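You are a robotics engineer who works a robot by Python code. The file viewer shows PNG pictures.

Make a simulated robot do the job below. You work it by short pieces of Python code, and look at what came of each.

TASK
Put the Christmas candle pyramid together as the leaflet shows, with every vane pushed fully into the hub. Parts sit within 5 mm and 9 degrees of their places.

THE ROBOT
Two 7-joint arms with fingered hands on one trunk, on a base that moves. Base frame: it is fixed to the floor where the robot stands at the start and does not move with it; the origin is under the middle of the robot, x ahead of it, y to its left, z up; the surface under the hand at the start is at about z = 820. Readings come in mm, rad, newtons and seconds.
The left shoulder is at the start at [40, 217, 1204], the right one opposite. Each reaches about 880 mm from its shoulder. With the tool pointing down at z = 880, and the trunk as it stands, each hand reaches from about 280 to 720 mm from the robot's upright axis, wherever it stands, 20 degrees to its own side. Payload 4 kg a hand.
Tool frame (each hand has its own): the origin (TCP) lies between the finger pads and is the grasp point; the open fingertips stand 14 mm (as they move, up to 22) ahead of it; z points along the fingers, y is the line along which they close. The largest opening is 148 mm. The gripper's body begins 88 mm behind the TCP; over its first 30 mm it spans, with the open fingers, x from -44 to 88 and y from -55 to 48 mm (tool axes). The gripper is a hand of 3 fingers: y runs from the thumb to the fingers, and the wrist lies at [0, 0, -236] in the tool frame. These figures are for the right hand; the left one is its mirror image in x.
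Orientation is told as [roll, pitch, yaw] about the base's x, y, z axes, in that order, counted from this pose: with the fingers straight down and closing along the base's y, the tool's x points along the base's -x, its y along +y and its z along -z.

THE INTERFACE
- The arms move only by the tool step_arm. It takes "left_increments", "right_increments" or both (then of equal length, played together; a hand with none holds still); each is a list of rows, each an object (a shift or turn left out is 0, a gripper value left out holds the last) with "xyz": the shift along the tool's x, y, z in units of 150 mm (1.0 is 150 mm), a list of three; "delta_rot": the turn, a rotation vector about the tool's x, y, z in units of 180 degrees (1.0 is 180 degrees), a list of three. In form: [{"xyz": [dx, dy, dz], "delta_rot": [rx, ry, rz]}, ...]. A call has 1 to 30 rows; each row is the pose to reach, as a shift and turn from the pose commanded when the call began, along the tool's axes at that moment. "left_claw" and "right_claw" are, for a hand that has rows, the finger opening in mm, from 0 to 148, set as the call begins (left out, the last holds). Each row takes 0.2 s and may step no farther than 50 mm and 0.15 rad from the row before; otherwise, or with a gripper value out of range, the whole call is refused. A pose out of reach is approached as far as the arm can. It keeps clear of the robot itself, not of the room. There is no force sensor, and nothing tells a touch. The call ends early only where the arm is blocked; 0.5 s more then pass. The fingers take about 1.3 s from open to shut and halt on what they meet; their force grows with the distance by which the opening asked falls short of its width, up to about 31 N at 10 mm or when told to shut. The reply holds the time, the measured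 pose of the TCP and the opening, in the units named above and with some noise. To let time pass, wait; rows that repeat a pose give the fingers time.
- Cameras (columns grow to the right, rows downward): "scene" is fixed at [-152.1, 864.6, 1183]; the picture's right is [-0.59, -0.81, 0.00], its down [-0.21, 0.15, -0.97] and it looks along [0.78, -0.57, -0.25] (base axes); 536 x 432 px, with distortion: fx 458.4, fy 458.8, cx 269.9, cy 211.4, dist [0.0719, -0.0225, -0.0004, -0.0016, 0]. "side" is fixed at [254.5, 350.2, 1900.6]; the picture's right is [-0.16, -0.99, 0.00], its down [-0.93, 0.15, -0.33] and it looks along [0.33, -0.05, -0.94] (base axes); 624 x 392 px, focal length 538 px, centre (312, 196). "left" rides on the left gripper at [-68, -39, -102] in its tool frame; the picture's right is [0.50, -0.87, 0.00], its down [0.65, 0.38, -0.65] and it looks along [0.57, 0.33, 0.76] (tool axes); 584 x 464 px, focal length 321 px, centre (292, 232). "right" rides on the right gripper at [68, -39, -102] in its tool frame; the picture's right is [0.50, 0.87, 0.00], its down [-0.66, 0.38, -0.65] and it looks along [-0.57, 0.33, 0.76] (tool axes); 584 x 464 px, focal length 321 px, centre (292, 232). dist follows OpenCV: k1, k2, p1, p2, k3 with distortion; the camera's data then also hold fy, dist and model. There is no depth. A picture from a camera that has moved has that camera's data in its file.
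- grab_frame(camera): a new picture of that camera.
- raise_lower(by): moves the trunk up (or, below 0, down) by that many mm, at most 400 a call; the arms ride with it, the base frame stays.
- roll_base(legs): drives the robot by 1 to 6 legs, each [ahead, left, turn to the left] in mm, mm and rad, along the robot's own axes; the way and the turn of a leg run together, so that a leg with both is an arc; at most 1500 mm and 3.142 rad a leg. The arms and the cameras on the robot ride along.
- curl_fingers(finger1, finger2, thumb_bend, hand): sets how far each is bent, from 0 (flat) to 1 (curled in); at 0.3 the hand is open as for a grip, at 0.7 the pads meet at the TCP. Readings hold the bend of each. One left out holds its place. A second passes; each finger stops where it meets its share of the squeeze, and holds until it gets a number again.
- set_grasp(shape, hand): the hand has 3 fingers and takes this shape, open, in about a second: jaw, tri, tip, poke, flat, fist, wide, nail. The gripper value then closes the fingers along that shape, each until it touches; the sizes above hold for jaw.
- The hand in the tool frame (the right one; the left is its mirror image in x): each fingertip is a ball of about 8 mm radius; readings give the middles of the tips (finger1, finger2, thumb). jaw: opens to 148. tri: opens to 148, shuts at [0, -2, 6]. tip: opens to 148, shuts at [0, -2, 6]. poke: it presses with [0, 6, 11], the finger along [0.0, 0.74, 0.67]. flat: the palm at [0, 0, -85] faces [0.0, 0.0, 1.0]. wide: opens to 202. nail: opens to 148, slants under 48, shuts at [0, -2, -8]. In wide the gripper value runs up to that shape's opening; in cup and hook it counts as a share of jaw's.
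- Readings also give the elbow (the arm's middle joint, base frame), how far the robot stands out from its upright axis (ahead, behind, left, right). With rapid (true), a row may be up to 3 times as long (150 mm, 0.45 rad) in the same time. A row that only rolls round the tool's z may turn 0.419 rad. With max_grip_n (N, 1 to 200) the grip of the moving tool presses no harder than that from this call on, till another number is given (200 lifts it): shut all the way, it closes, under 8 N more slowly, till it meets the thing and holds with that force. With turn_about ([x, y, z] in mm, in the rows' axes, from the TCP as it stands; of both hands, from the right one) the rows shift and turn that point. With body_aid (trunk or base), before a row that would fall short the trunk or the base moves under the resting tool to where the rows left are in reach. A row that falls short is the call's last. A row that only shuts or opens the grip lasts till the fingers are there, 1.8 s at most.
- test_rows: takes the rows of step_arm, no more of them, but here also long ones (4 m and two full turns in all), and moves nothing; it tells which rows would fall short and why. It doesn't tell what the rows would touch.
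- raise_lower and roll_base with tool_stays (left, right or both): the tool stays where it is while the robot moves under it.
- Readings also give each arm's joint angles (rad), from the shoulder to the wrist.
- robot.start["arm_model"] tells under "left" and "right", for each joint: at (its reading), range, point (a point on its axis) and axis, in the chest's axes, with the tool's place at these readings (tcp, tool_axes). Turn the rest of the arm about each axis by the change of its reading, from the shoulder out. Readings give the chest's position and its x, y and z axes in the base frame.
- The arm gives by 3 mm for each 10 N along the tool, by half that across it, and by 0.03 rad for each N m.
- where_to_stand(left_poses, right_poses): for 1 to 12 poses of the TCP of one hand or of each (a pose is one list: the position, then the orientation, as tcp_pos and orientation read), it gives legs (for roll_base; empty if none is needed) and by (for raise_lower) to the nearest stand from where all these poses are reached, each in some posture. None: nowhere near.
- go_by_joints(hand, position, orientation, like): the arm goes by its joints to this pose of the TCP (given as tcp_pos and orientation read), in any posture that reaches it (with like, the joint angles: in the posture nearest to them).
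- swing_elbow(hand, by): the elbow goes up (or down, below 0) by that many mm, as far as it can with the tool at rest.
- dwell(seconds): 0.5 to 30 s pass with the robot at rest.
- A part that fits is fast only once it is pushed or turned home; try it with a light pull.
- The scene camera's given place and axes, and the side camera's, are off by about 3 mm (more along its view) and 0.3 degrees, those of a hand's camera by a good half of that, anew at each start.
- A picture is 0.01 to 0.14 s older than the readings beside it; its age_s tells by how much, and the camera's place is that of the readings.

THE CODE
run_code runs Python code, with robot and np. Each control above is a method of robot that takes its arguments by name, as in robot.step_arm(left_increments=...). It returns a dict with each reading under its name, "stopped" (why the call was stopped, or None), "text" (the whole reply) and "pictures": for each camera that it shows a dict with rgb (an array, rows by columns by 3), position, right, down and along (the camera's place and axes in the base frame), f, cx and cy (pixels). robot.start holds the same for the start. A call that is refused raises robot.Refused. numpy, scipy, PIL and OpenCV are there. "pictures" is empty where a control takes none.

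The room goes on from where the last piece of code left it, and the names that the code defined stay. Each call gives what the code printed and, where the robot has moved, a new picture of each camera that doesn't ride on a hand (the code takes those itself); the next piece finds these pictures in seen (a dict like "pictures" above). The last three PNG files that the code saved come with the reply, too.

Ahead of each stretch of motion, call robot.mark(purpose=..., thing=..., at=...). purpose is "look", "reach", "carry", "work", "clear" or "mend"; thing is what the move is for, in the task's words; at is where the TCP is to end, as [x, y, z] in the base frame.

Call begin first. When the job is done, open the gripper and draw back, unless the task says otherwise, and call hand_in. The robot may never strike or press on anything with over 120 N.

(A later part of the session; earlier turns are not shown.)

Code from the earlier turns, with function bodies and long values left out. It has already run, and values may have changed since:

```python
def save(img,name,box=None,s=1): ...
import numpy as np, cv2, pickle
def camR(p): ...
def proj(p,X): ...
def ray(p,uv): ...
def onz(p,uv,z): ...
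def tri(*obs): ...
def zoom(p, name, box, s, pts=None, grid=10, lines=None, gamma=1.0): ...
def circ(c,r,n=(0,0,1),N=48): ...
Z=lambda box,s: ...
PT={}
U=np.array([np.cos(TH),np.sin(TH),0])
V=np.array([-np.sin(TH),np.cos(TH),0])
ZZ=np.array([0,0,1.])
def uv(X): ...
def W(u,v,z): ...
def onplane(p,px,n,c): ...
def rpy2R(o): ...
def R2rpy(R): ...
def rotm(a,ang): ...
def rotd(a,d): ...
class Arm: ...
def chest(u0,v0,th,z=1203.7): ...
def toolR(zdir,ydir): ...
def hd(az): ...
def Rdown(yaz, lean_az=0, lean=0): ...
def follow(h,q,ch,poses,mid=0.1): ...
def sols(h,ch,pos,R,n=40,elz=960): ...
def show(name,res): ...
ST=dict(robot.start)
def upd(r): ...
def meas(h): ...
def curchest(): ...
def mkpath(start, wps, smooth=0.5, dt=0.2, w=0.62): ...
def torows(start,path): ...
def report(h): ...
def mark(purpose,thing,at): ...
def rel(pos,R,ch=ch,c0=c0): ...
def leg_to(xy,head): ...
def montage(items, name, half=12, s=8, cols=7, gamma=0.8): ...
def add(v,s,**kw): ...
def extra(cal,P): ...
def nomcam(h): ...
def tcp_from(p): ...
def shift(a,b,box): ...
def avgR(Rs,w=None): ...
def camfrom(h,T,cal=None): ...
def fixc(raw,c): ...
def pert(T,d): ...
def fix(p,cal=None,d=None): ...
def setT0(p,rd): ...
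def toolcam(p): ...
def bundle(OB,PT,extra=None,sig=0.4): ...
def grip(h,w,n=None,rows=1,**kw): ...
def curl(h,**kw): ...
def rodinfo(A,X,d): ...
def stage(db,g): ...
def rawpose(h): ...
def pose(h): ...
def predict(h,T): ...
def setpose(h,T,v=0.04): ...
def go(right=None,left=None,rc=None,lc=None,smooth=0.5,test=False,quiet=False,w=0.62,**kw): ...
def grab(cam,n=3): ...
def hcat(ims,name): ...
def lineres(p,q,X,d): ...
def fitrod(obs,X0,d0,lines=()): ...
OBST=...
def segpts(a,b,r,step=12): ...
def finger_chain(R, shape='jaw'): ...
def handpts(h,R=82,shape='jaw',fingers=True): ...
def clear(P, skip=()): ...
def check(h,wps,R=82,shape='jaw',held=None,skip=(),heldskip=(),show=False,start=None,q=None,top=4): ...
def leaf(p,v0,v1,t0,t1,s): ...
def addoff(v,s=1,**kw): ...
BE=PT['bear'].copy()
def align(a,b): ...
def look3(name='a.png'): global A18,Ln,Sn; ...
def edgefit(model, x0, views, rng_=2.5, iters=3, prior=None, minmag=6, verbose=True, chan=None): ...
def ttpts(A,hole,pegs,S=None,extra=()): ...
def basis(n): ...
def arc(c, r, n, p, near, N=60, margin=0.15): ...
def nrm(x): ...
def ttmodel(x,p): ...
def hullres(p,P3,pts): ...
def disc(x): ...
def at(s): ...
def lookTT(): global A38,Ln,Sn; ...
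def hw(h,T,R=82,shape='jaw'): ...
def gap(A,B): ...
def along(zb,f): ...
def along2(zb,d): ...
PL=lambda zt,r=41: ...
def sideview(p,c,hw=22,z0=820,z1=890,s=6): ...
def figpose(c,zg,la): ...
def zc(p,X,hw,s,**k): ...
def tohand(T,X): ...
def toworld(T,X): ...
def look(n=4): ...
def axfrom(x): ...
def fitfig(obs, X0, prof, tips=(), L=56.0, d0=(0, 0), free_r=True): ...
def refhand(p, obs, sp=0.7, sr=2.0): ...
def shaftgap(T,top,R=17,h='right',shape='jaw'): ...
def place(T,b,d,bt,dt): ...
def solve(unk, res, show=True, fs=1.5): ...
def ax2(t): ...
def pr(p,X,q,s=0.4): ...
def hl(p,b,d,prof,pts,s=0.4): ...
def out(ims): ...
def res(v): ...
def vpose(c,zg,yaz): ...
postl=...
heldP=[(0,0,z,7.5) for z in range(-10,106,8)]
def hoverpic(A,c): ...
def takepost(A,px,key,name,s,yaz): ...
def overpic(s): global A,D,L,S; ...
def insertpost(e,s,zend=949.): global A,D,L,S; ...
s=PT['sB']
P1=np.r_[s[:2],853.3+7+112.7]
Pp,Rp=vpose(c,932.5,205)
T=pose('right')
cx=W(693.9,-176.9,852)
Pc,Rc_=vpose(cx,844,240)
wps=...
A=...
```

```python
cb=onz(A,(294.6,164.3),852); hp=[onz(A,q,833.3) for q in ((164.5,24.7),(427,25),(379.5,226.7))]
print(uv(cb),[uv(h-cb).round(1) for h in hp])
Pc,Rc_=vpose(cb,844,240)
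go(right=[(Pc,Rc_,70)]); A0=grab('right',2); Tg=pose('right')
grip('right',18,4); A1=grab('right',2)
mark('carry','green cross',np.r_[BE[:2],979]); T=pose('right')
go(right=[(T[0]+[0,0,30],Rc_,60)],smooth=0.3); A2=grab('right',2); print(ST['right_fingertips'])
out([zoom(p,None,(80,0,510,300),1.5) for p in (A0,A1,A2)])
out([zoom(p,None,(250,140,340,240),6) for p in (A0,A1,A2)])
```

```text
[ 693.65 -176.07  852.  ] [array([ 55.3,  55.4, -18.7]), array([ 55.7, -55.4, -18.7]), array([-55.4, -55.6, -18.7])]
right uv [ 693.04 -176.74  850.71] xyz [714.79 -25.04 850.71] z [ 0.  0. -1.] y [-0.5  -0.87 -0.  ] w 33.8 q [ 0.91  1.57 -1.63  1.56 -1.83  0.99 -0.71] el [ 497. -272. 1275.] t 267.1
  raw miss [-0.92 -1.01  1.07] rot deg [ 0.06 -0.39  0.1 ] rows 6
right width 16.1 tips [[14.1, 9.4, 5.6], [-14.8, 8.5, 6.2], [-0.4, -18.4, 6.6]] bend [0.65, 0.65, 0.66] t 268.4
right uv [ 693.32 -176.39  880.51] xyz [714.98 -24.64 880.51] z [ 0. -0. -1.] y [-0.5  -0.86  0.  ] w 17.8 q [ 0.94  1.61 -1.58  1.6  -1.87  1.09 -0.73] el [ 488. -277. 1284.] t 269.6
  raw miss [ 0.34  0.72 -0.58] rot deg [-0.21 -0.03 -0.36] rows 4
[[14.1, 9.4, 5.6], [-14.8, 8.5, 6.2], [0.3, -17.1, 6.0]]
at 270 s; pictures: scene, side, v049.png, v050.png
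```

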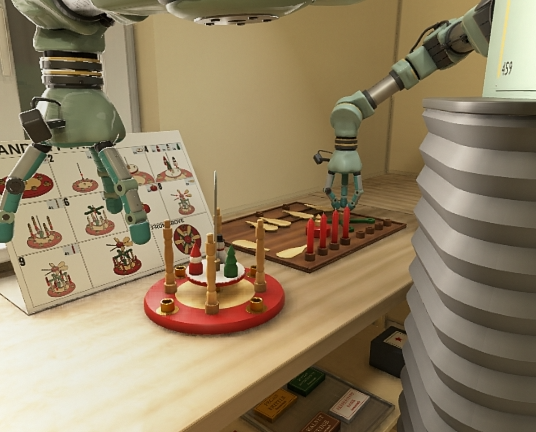

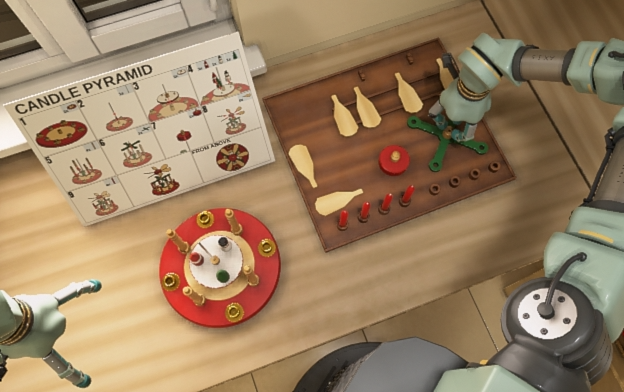

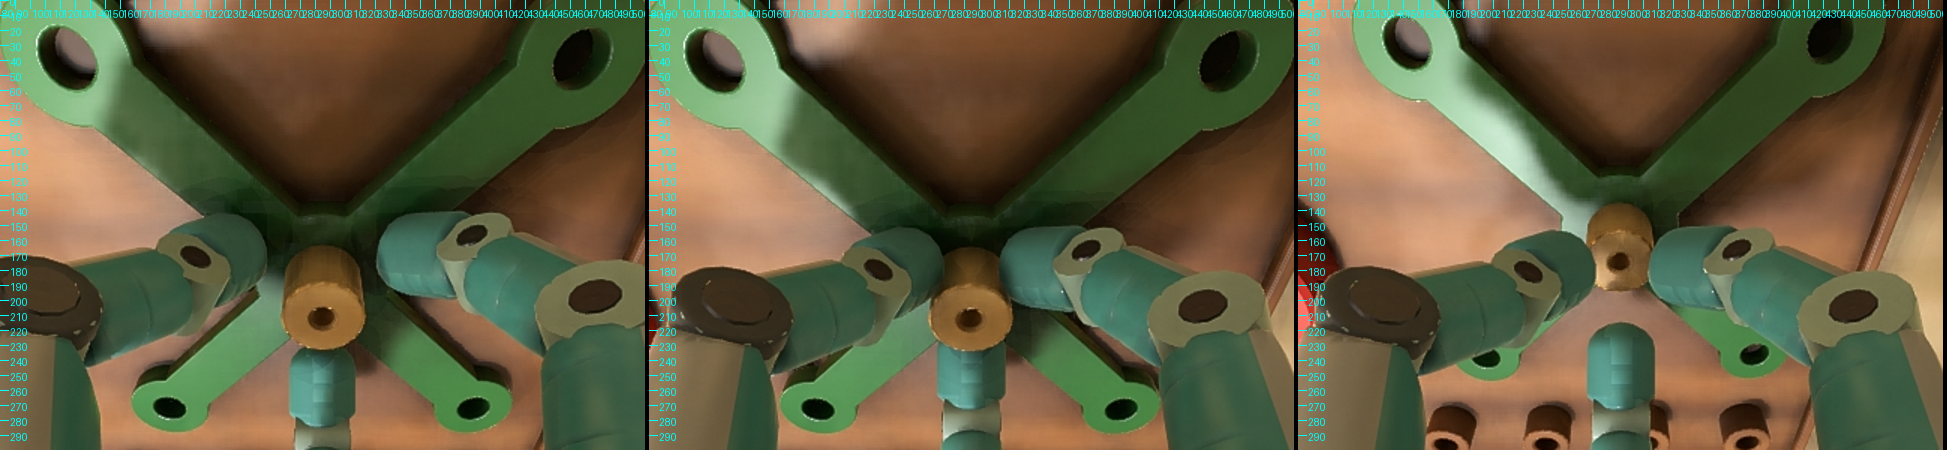

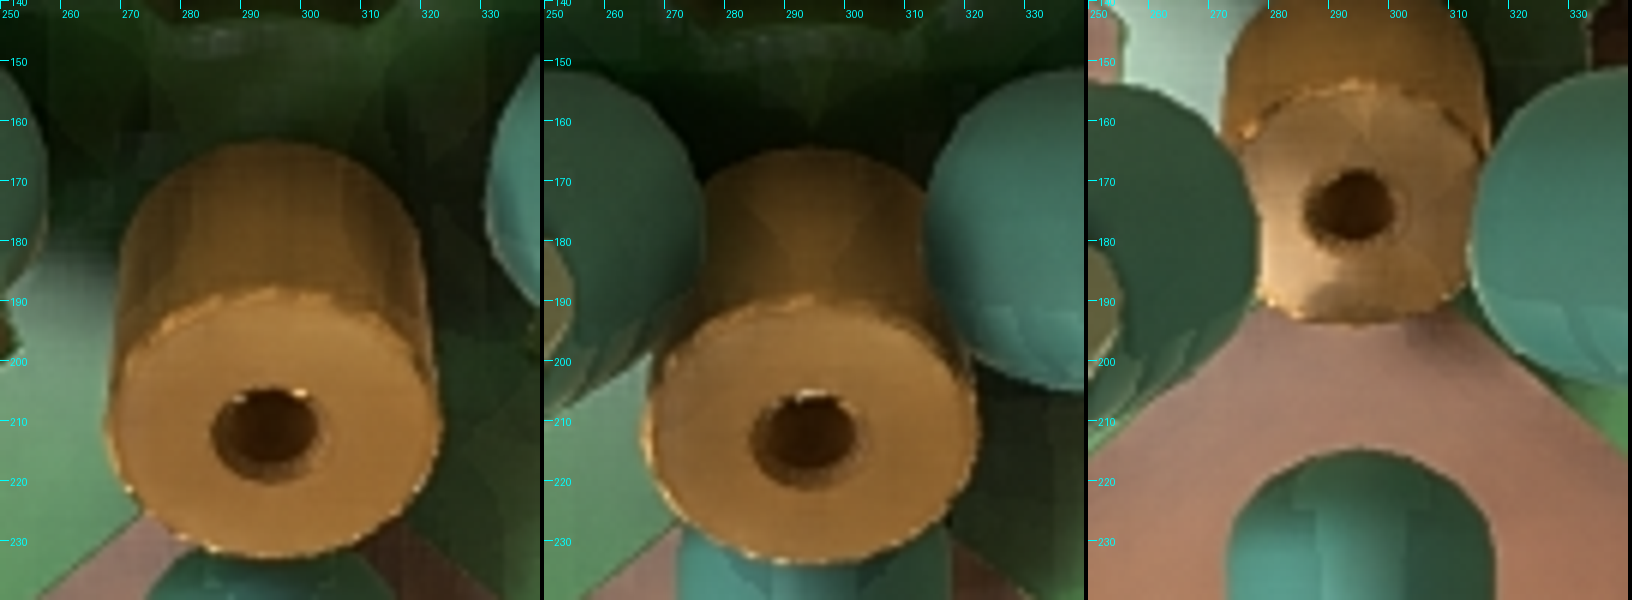

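```python
cb2=onz(A1,(294.3,211.5),852); print(uv(cb2),uv(cb))
mark('mend','green cross',Pc)
Pc,Rc_=vpose((cb+cb2)/2,843.5,240)
grip('right',32)
go(right=[(Pc,Rc_,60)],smooth=0.3); A0=grab('right',2); Tg=pose('right')
grip('right',13,4.5); A1=grab('right',2)
mark('carry','green cross',np.r_[BE[:2],979]); T=pose('right')
go(right=[(T[0]+[0,0,20],Rc_,50)],smooth=0.3); A2=grab('right',2); print(ST['right_fingertips'])
out([zoom(p,None,(80,0,510,300),1.5) for p in (A0,A1,A2)])
out([zoom(p,None,(250,140,340,240),6) for p in (A0,A1,A2)])
```

```text
[ 693.05 -176.49  852.  ] [ 693.65 -176.07  852.  ]
right width 31.9 tips [[19.8, 11.3, 6.2], [-20.5, 12.3, 6.2], [-0.3, -22.9, 5.4]] bend [0.62, 0.62, 0.61] t 270.2
right uv [ 693.48 -176.89  849.42] xyz [715.25 -25.1  849.42] z [ 0.  0. -1.] y [-0.5  -0.87 -0.  ] w 32.2 q [ 0.9   1.56 -1.61  1.54 -1.82  0.99 -0.73] el [ 497. -269. 1268.] t 271.5
  raw miss [ 0.26 -1.22 -0.17] rot deg [ 0.09 -0.    0.15] rows 5
right width 18.4 tips [[15.2, 9.8, 5.8], [-15.9, 8.3, 7.4], [0.0, -17.7, 6.2]] bend [0.65, 0.64, 0.65] t 272.3
right uv [ 693.47 -177.07  869.49] xyz [715.27 -25.28 869.49] z [ 0.  0. -1.] y [-0.5  -0.87 -0.  ] w 21.3 q [ 0.92  1.59 -1.58  1.58 -1.85  1.05 -0.74] el [ 490. -274. 1280.] t 273.6
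  raw miss [0.31 0.21 0.06] rot deg [ 0.11 -0.05  0.12] rows 4
[[13.9, 8.9, 5.2], [-14.4, 7.5, 5.2], [-0.1, -17.0, 5.1]]
at 274 s; pictures: scene, side, v051.png, v052.png
```

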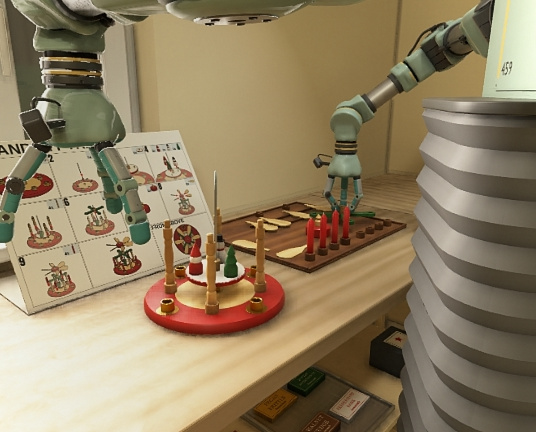

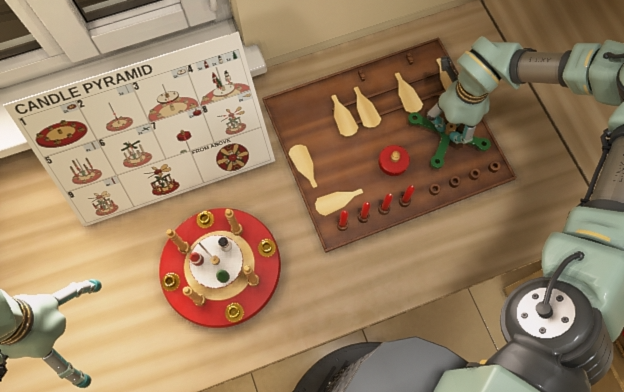

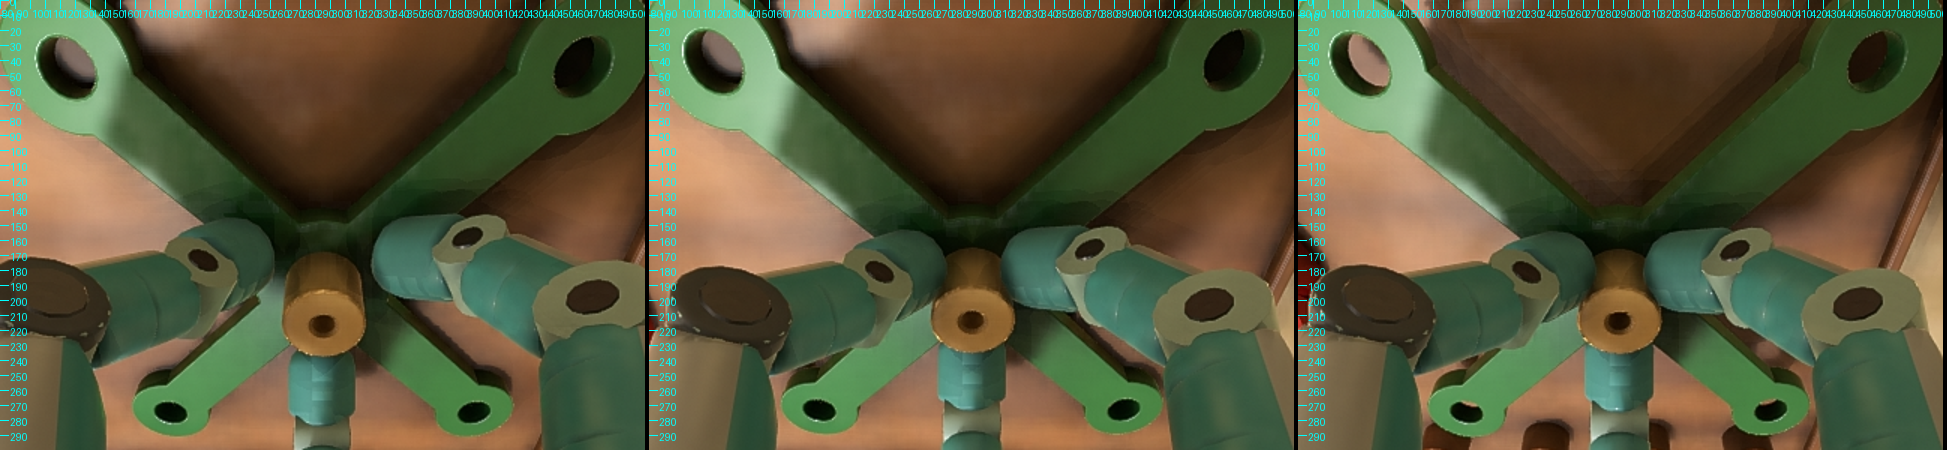

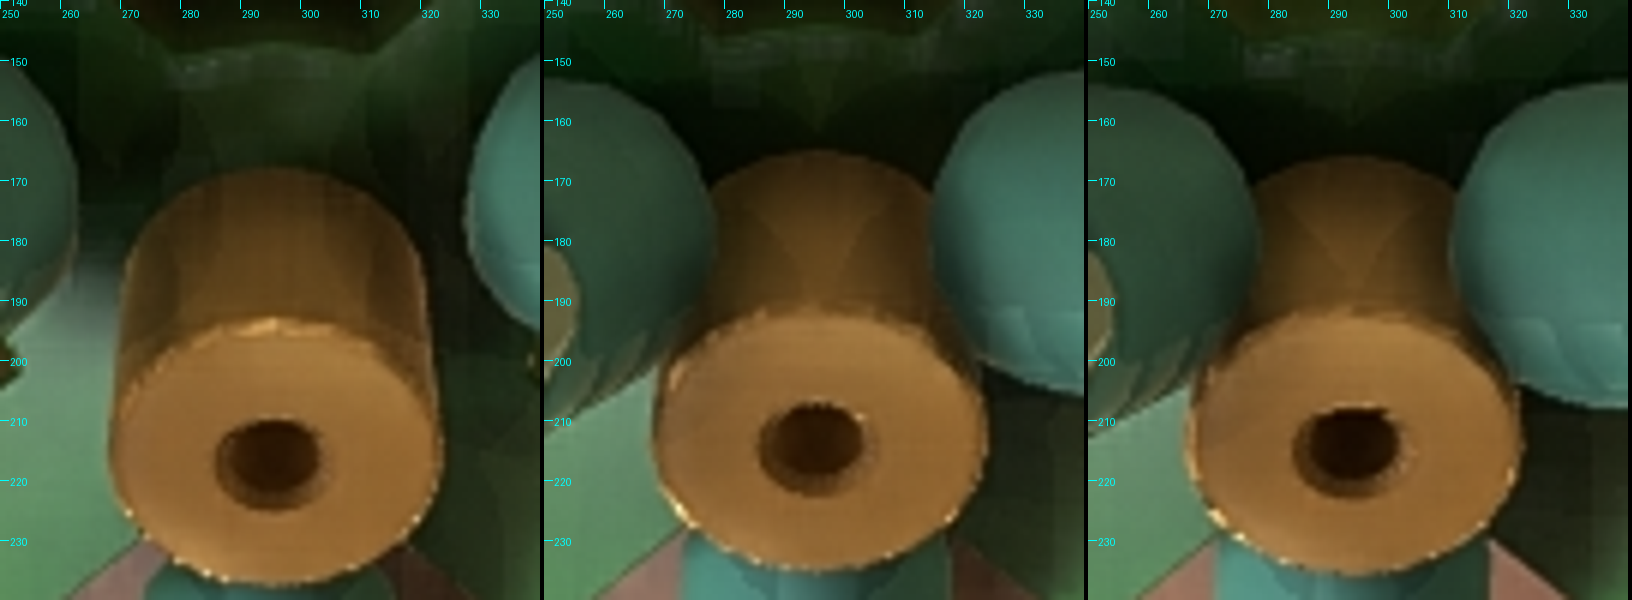

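```python
S,D,L,_=look(6)
out([zc(p,np.r_[BE[:2],1045],14,20) for p in (S,D)]+[zoom(L,None,(110,400,200,464),7)])
```

```text
at 274 s; pictures: v053.png
```

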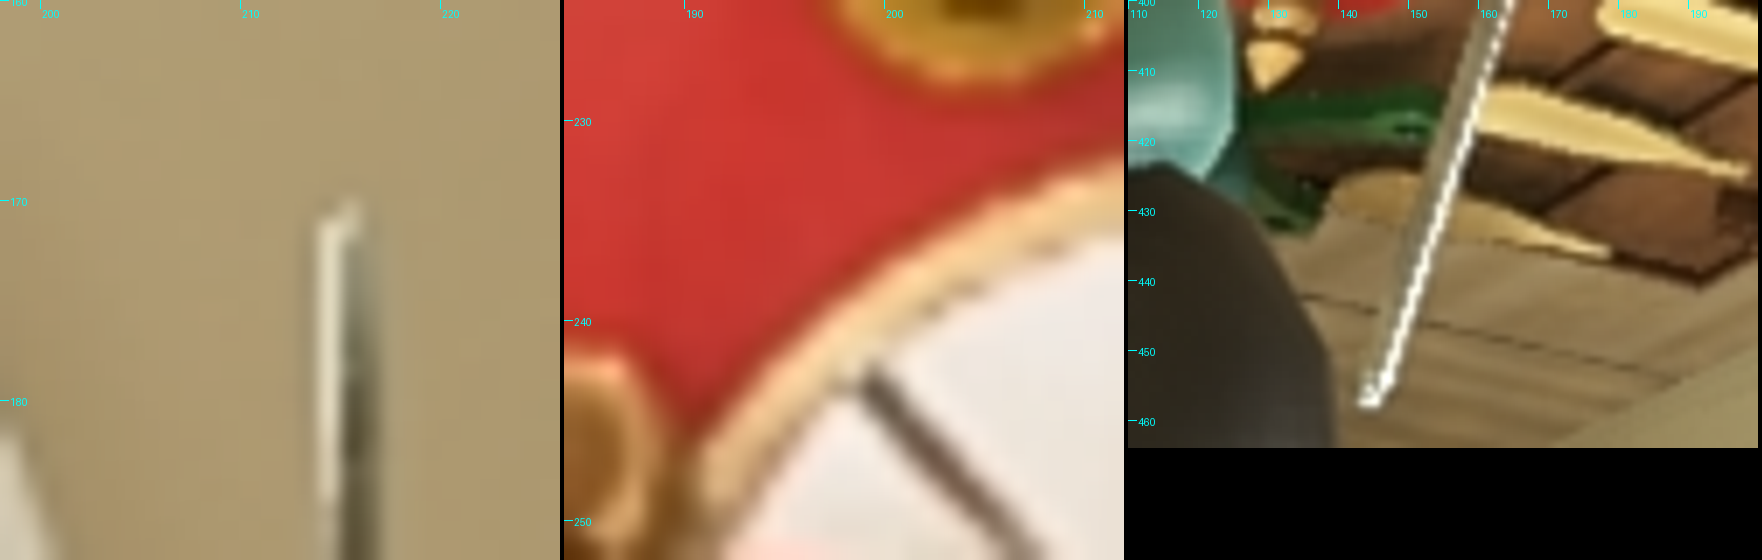

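```python
TOP,r=tri((S,(215.2,170.2)),(L,(144.3,458.3)),(D,(197.7,241.0))); print(uv(TOP),r)
n=(TOP-BE)/np.linalg.norm(TOP-BE); print(uv(n*100))
del OBST['cross']
T=pose('right')
heldX=[tuple(np.r_[tohand(Tg,cb+hd(a)*r_-22.5*ZZ)[0],rr]) for a in (45,135,225,315) for r_,rr in ((25,8),(45,8),(62,8),(78,13))]+[(0,0,15,10)]
P1=TOP+[0,0,8+24]; R1=Rdown(239)
wps=[(T[0]+[0,0,60],T[1],150),(W(690,-80,1010),R1,220),(W(640,200,1100),R1,240),(P1+[0,0,10]-20*V,R1,200),(P1,R1,40)]
check('right',wps,R=17,held=heldX,top=7,show=True,heldskip=('table',))
ok=go(right=wps,test=True)
Pf=np.r_[BE[:2],953.8+24]
print(go(right=wps+[(Pf,R1,100)],test=True))
```

```text
[ 590.13  377.53 1052.6 ] [-0.16 -0.    0.62  0.39  0.96  1.3 ]
[-4.39  0.84 99.9 ]
0 [ 0.91  1.59 -1.56  1.59 -1.86  1.08 -0.74] 0.0 [ 493. -278. 1279.]
4 [ 0.99  1.65 -1.3   1.81 -2.04  1.49 -0.69] 0.0 [ 483. -286. 1298.]
8 [ 1.19  1.35 -1.16  2.02 -2.3   2.03 -0.44] 0.0 [ 556. -215. 1263.]
12 [ 1.51  0.9  -1.36  1.95 -2.3   2.17 -0.13] 0.0 [ 629.  -64. 1284.]
16 [ 1.61  0.52 -1.51  1.73 -2.2   2.02  0.12] 0.0 [ 632.   75. 1307.]
20 [ 1.66  0.44 -1.62  1.65 -2.1   1.89  0.17] 0.0 [ 625.  100. 1322.]
clear: [(('held', 'shaft'), 3, 20), (('hand', 'shaft'), 11, 20), (('hand', 'table'), 32, 0), (('held', 'hub'), 44, 2), (('held', 'k4'), 50, 4), (('held', 'k3'), 70, 5), (('hand', 'hub'), 72, 0)] q [ 1.66  0.44 -1.62  1.65 -2.1   1.89  0.17] err 0.0
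21 rows: ok
26 rows: ok
True
at 274 s; pictures: scene, side
```

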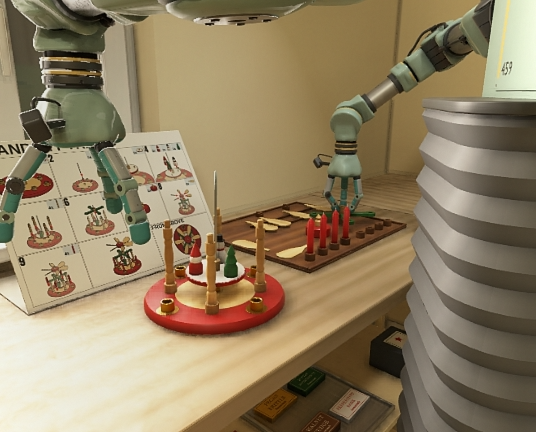

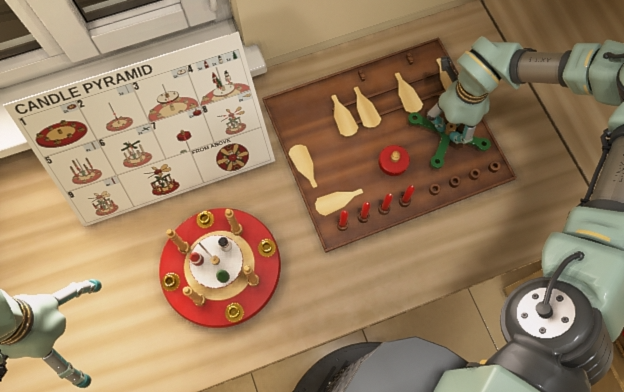

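```python
go(right=wps)
S,D,L,A=look(5)
def crossl(c,R):  # c: centre of the underside, R: columns = arm diagonal axes and normal
    o=[]
    for a in (45,135,225,315):
        e=R@np.array([np.cos(np.radians(a)),np.sin(np.radians(a)),0]); o+=[circ(c+78.3*e+7.8*R[:,2],6,R[:,2])]
    return o+[circ(c+26.5*R[:,2],10.8,R[:,2]),circ(c+26.5*R[:,2],3,R[:,2]),circ(c,3,R[:,2]),circ(c,19,R[:,2])]
RT=np.array([U,V,ZZ]).T
ch,Rh=tohand(Tg,np.r_[cb2[:2],825.5])[0],Tg[1].T@RT
T=pose('right'); c=toworld(T,ch)[0]; R=T[1]@Rh; print(uv(c),uv(R[:,0]*100),uv(R[:,2]*100))
ln=crossl(c,R)+[np.array([BE,TOP])]
out([zoom(A,None,(80,0,510,300),4,lines=ln)])
out([zc(S,TOP,56,9,hh=24,lines=ln),zoom(L,None,(100,400,220,464),7,lines=ln)])
```

```text
right uv [ 591.68  379.31 1085.15] xyz [ 497.29  496.65 1085.15] z [-0.  0. -1.] y [-0.51 -0.86 -0.  ] w 21.6 q [ 1.46  0.44 -1.32  1.67 -2.44  2.21  0.  ] el [ 621.  104. 1268.] t 278.6
  raw miss [1.55 1.79 0.55] rot deg [0.2  0.1  0.03] rows 21
[ 591.21  379.78 1061.24] [99.98 -1.82 -0.19] [  0.19  -0.27 100.  ]
at 279 s; pictures: scene, side, v054.png, v055.png
```

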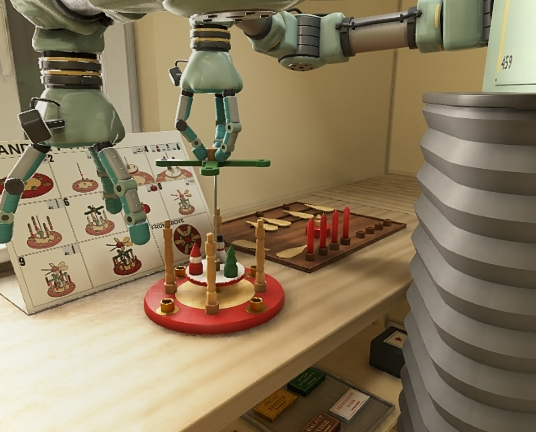

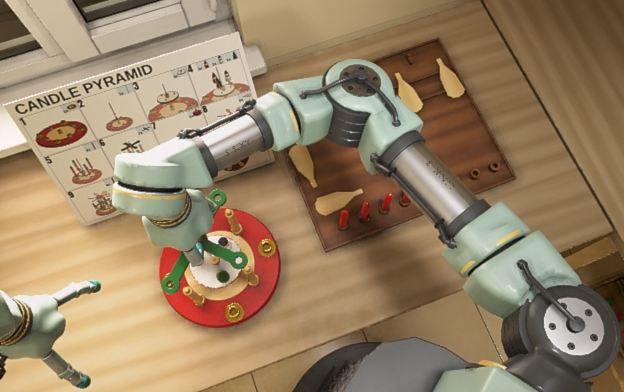

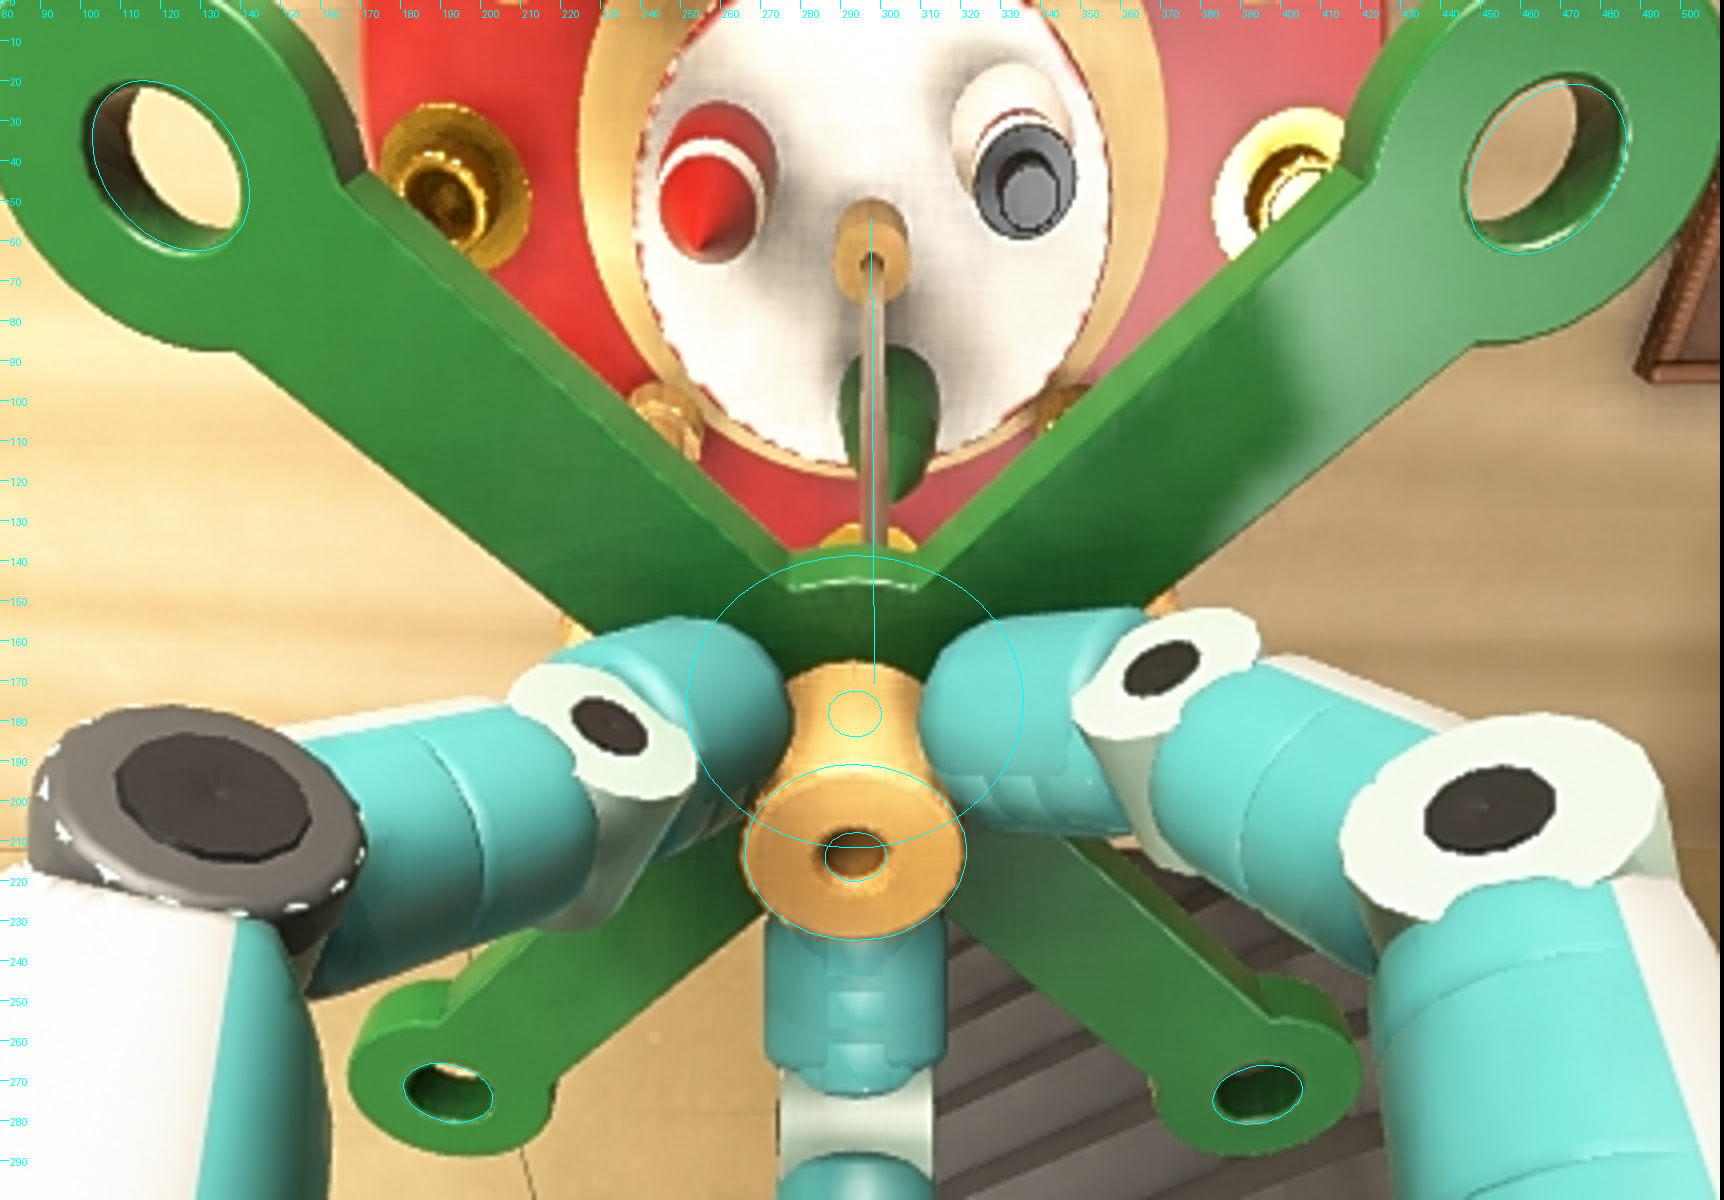

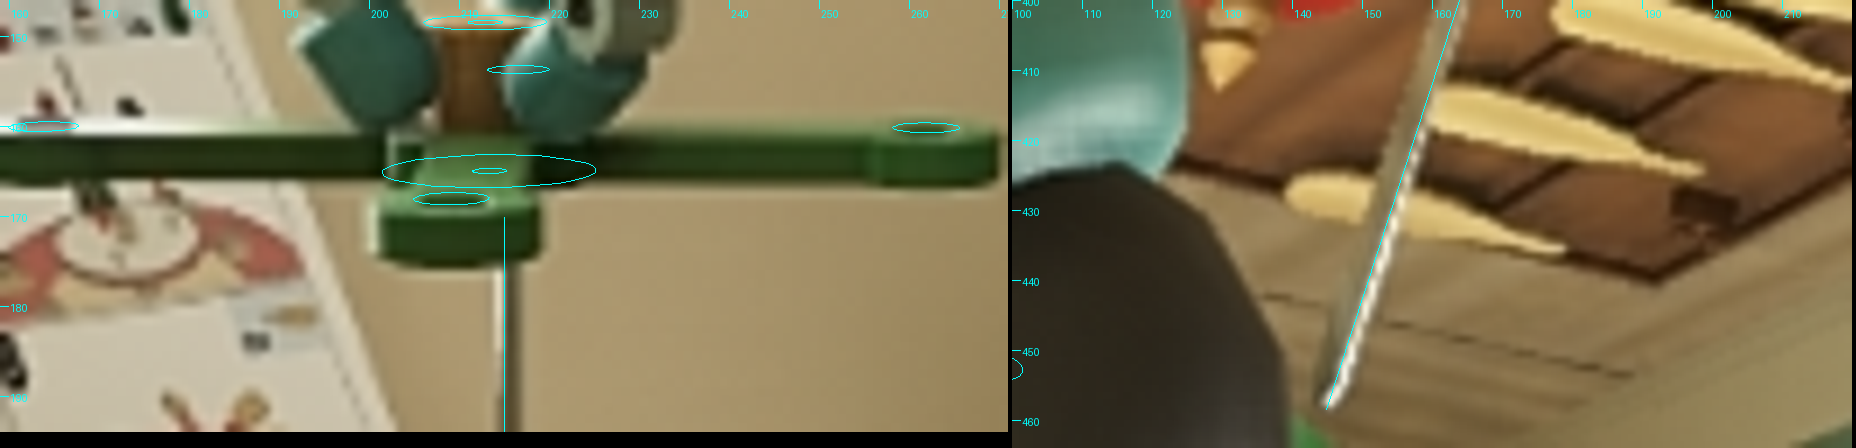

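```python
ends=[circ(c+78.3*(R@np.array([np.cos(np.radians(a)),np.sin(np.radians(a)),0]))+h*R[:,2],13,R[:,2]) for a in (45,135,225,315) for h in (0,7.8)]
out([zoom(S,None,(150,150,276,182),15,lines=ends)])
out([zoom(D,None,(155,180,255,300),8,lines=ends+ln[:4]),zoom(A,None,(270,40,330,145),9,lines=ln)])
```

```text
at 279 s; pictures: v056.png, v057.png
```

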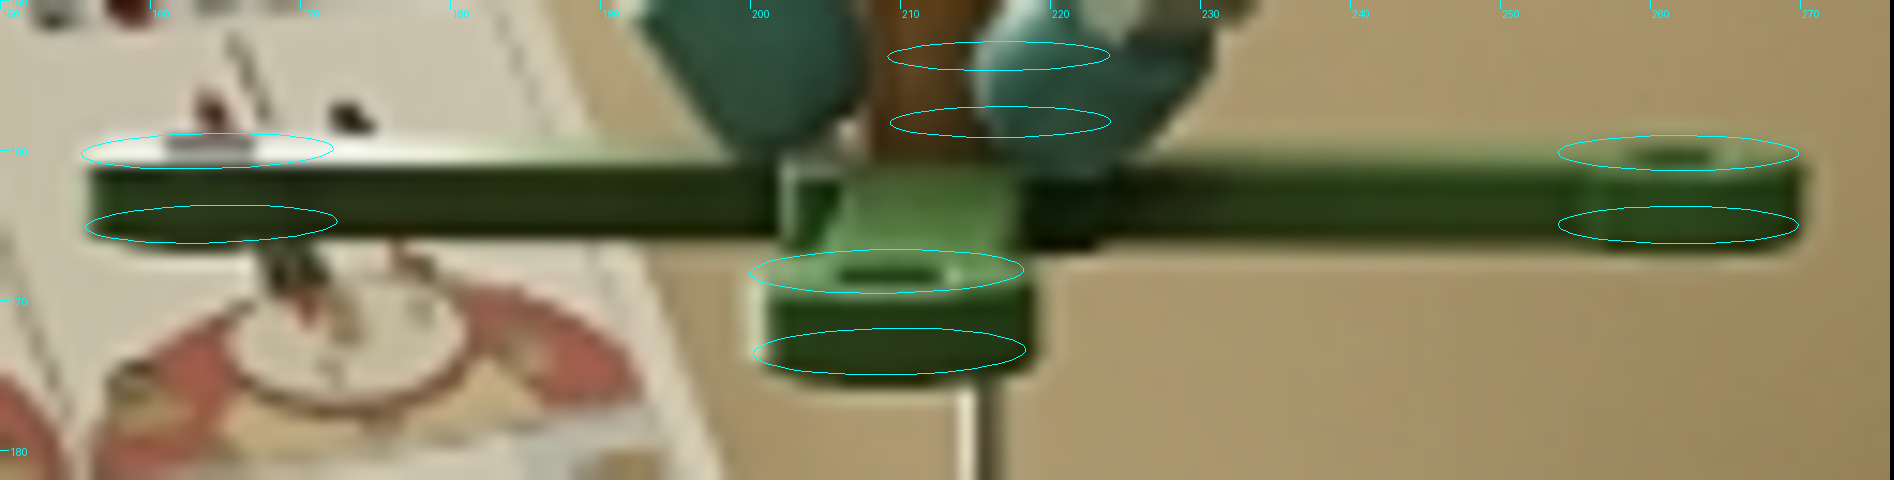

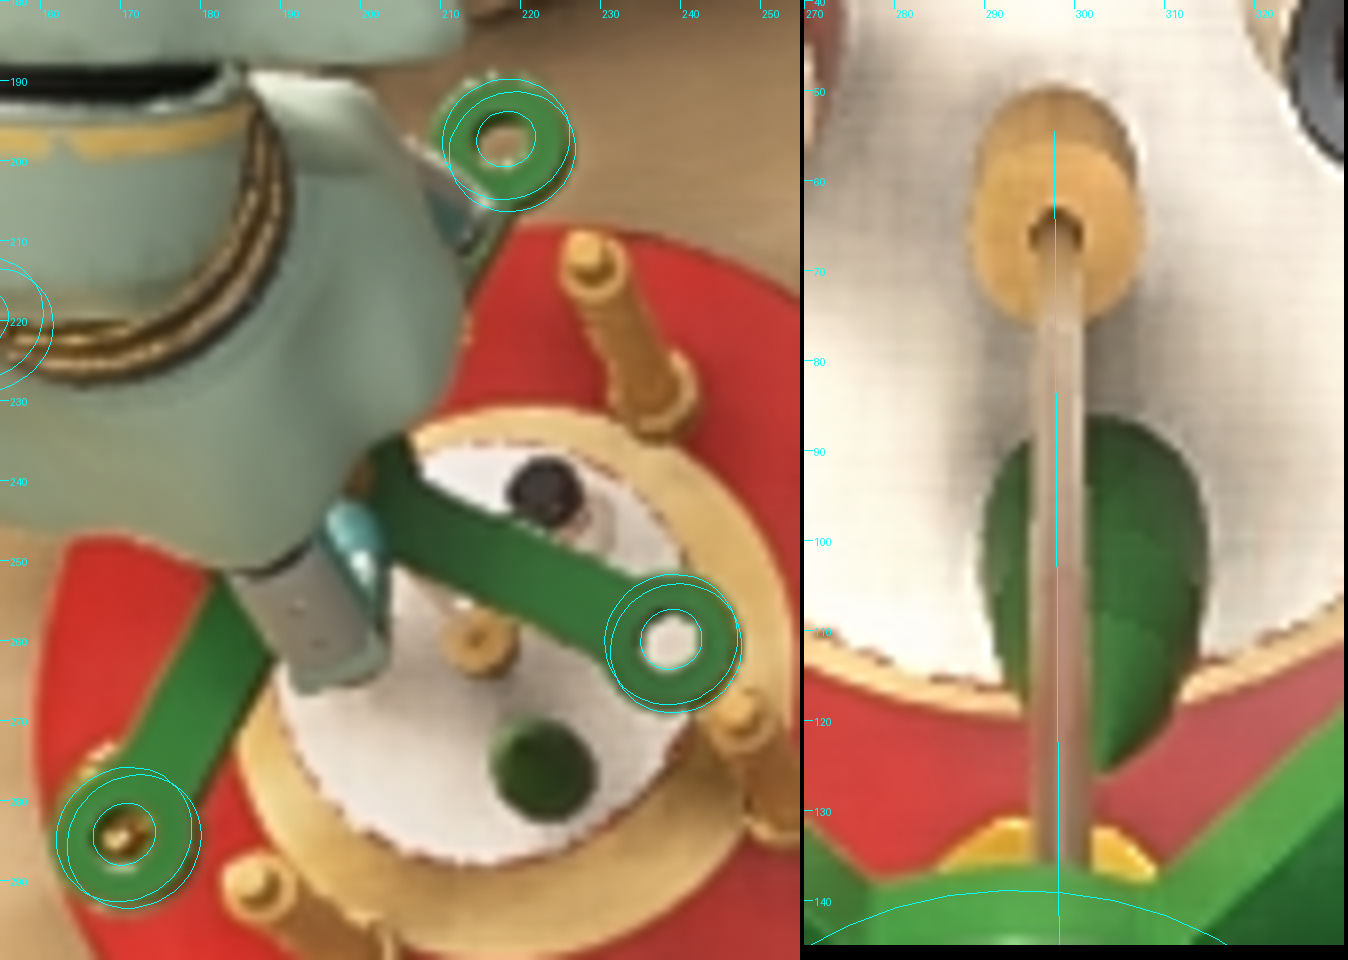

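```python
T=pose('right'); e=-0.7*U-2.2*V
go(right=[(T[0]+e-3*ZZ,T[1],12),(T[0]+e-12*ZZ,T[1],14),(T[0]+e-22*ZZ+0.5*U,T[1],20)],smooth=0.3)
S,D,L,A=look(4)
T=pose('right'); c=toworld(T,ch)[0]; R=T[1]@Rh; print(uv(c),uv(R[:,0]*100),uv(R[:,2]*100),ST['right_fingertips'])
ln=crossl(c,R)+[np.array([BE,TOP])]
out([zoom(A,None,(80,0,510,300),3,lines=ln),zoom(L,None,(100,380,220,464),5,lines=ln)])
```

```text
right uv [ 591.4   377.1  1061.71] xyz [ 497.49  494.43 1061.71] z [-0.  0. -1.] y [-0.52 -0.86 -0.  ] w 21.2 q [ 1.41  0.45 -1.33  1.69 -2.46  2.18  0.02] el [ 622.   98. 1254.] t 280.8
  raw miss [-0.14 -0.02 -2.45] rot deg [-0.06  0.03 -0.09] rows 9
[ 590.92  377.56 1037.8 ] [99.98 -1.91 -0.22] [  0.21  -0.2  100.  ] [[13.5, 7.6, 4.7], [-14.4, 7.5, 5.2], [-0.1, -17.0, 5.1]]
at 281 s; pictures: scene, side, v058.png
```

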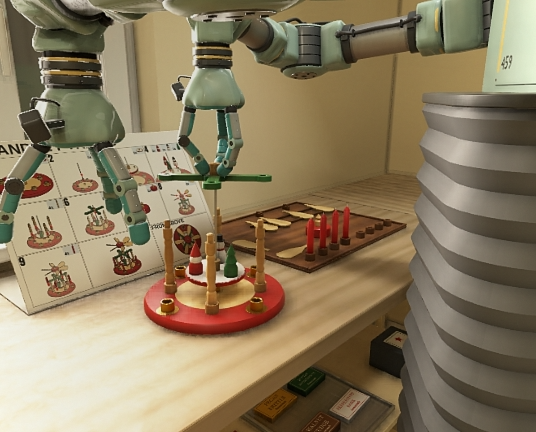

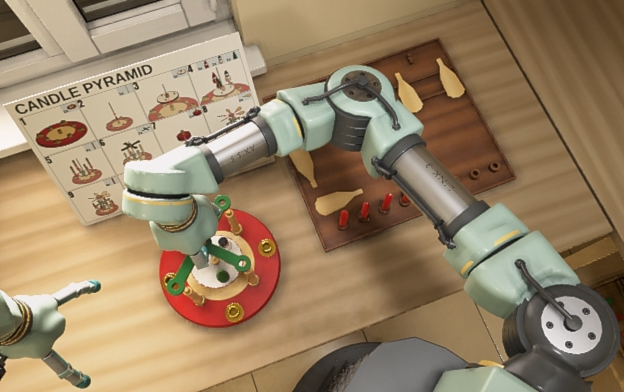

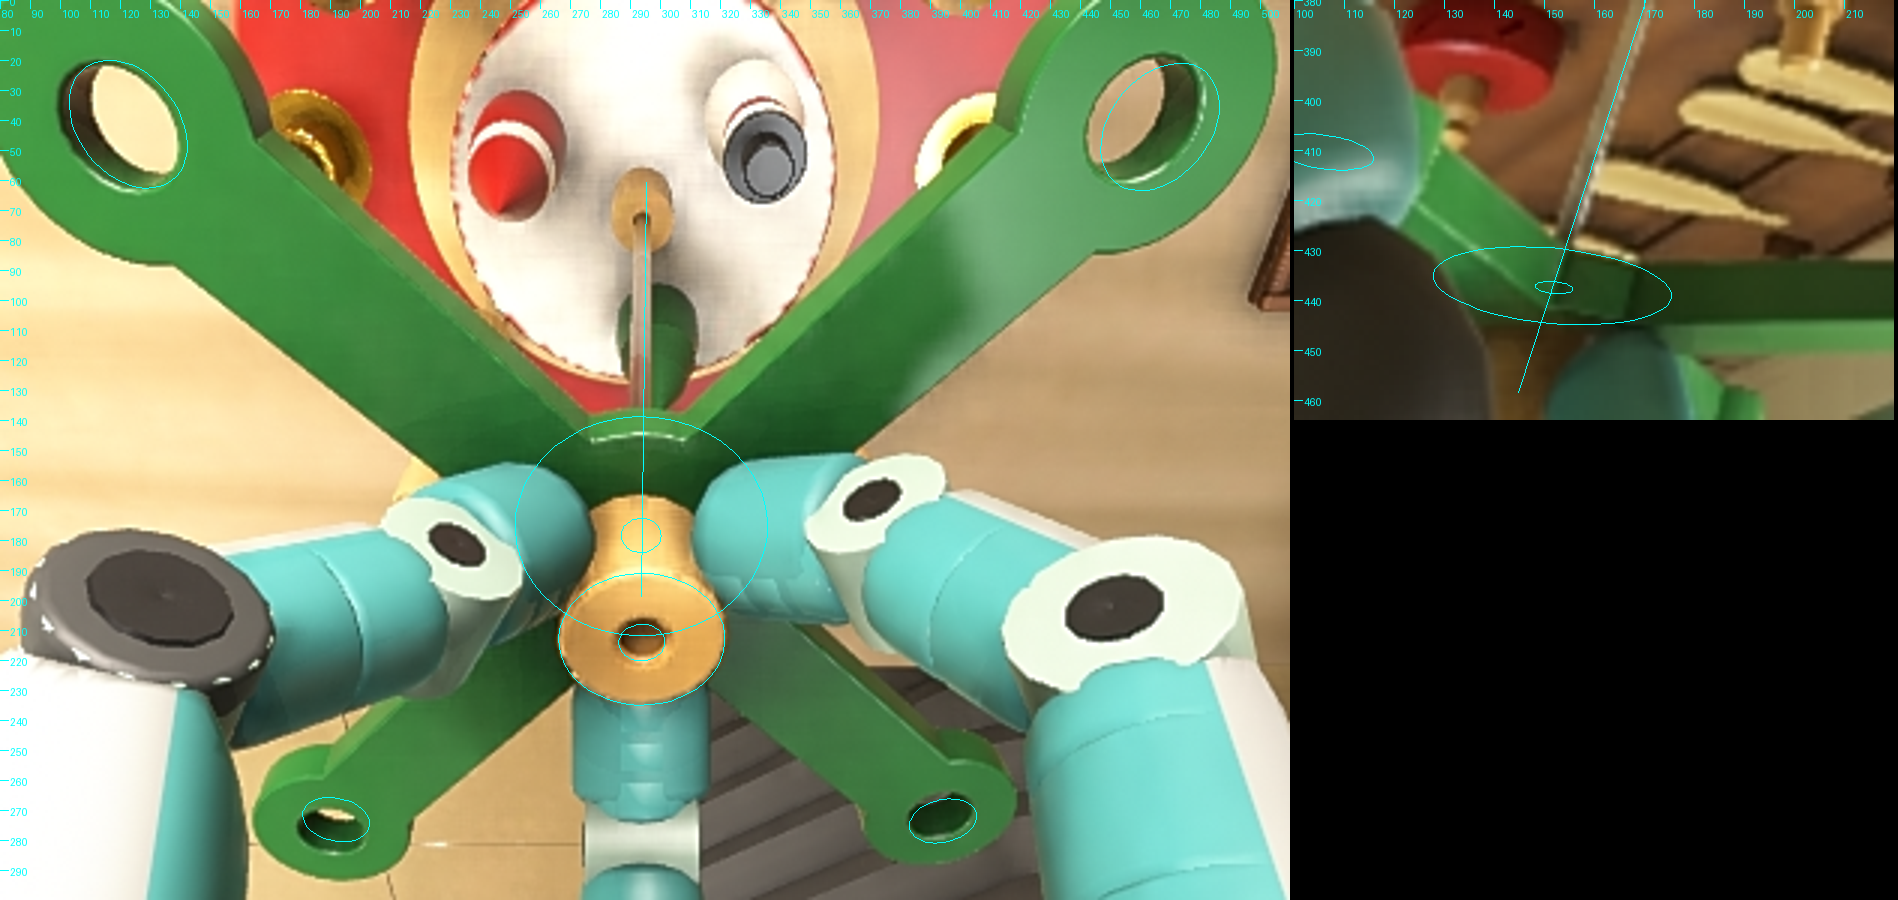

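```python
T=pose('right'); off=T[0]-c; off[2]=0
Pm=np.r_[BE[:2],1035]+off; Pe=np.r_[BE[:2],997]+off
go(right=[(Pm,T[1],30),(Pe,T[1],40)],smooth=0.4)
S,D,L,A=look(5)
T=pose('right'); c=toworld(T,ch)[0]; R=T[1]@Rh; print(uv(c),uv(R[:,0]*100),uv(R[:,2]*100),ST['right_fingertips'])
tops=[circ(np.r_[PT[k][:2],967],3.5) for k in ('sA','sB','sC','sD')]
ln=crossl(c,R)+tops
out([zoom(A,None,(80,0,510,300),4,lines=ln)])
out([zc(S,c,60,9,hh=30,lines=ln),zc(D,c,56,7,lines=ln)])
```

```text
right uv [598.51 375.63 997.73] xyz [504.75 494.51 997.73] z [-0.  0. -1.] y [-0.52 -0.86 -0.  ] w 20.7 q [ 1.3   0.46 -1.36  1.65 -2.5   2.06  0.04] el [ 616.   94. 1217.] t 283.4
  raw miss [-0.77  0.25  1.01] rot deg [ 0.03 -0.01 -0.01] rows 12
[598.04 376.1  973.81] [99.98 -1.93 -0.21] [  0.2   -0.24 100.  ] [[13.5, 7.6, 4.7], [-14.1, 6.8, 4.4], [-0.1, -17.0, 5.1]]
at 283 s; pictures: scene, side, v059.png, v060.png
```

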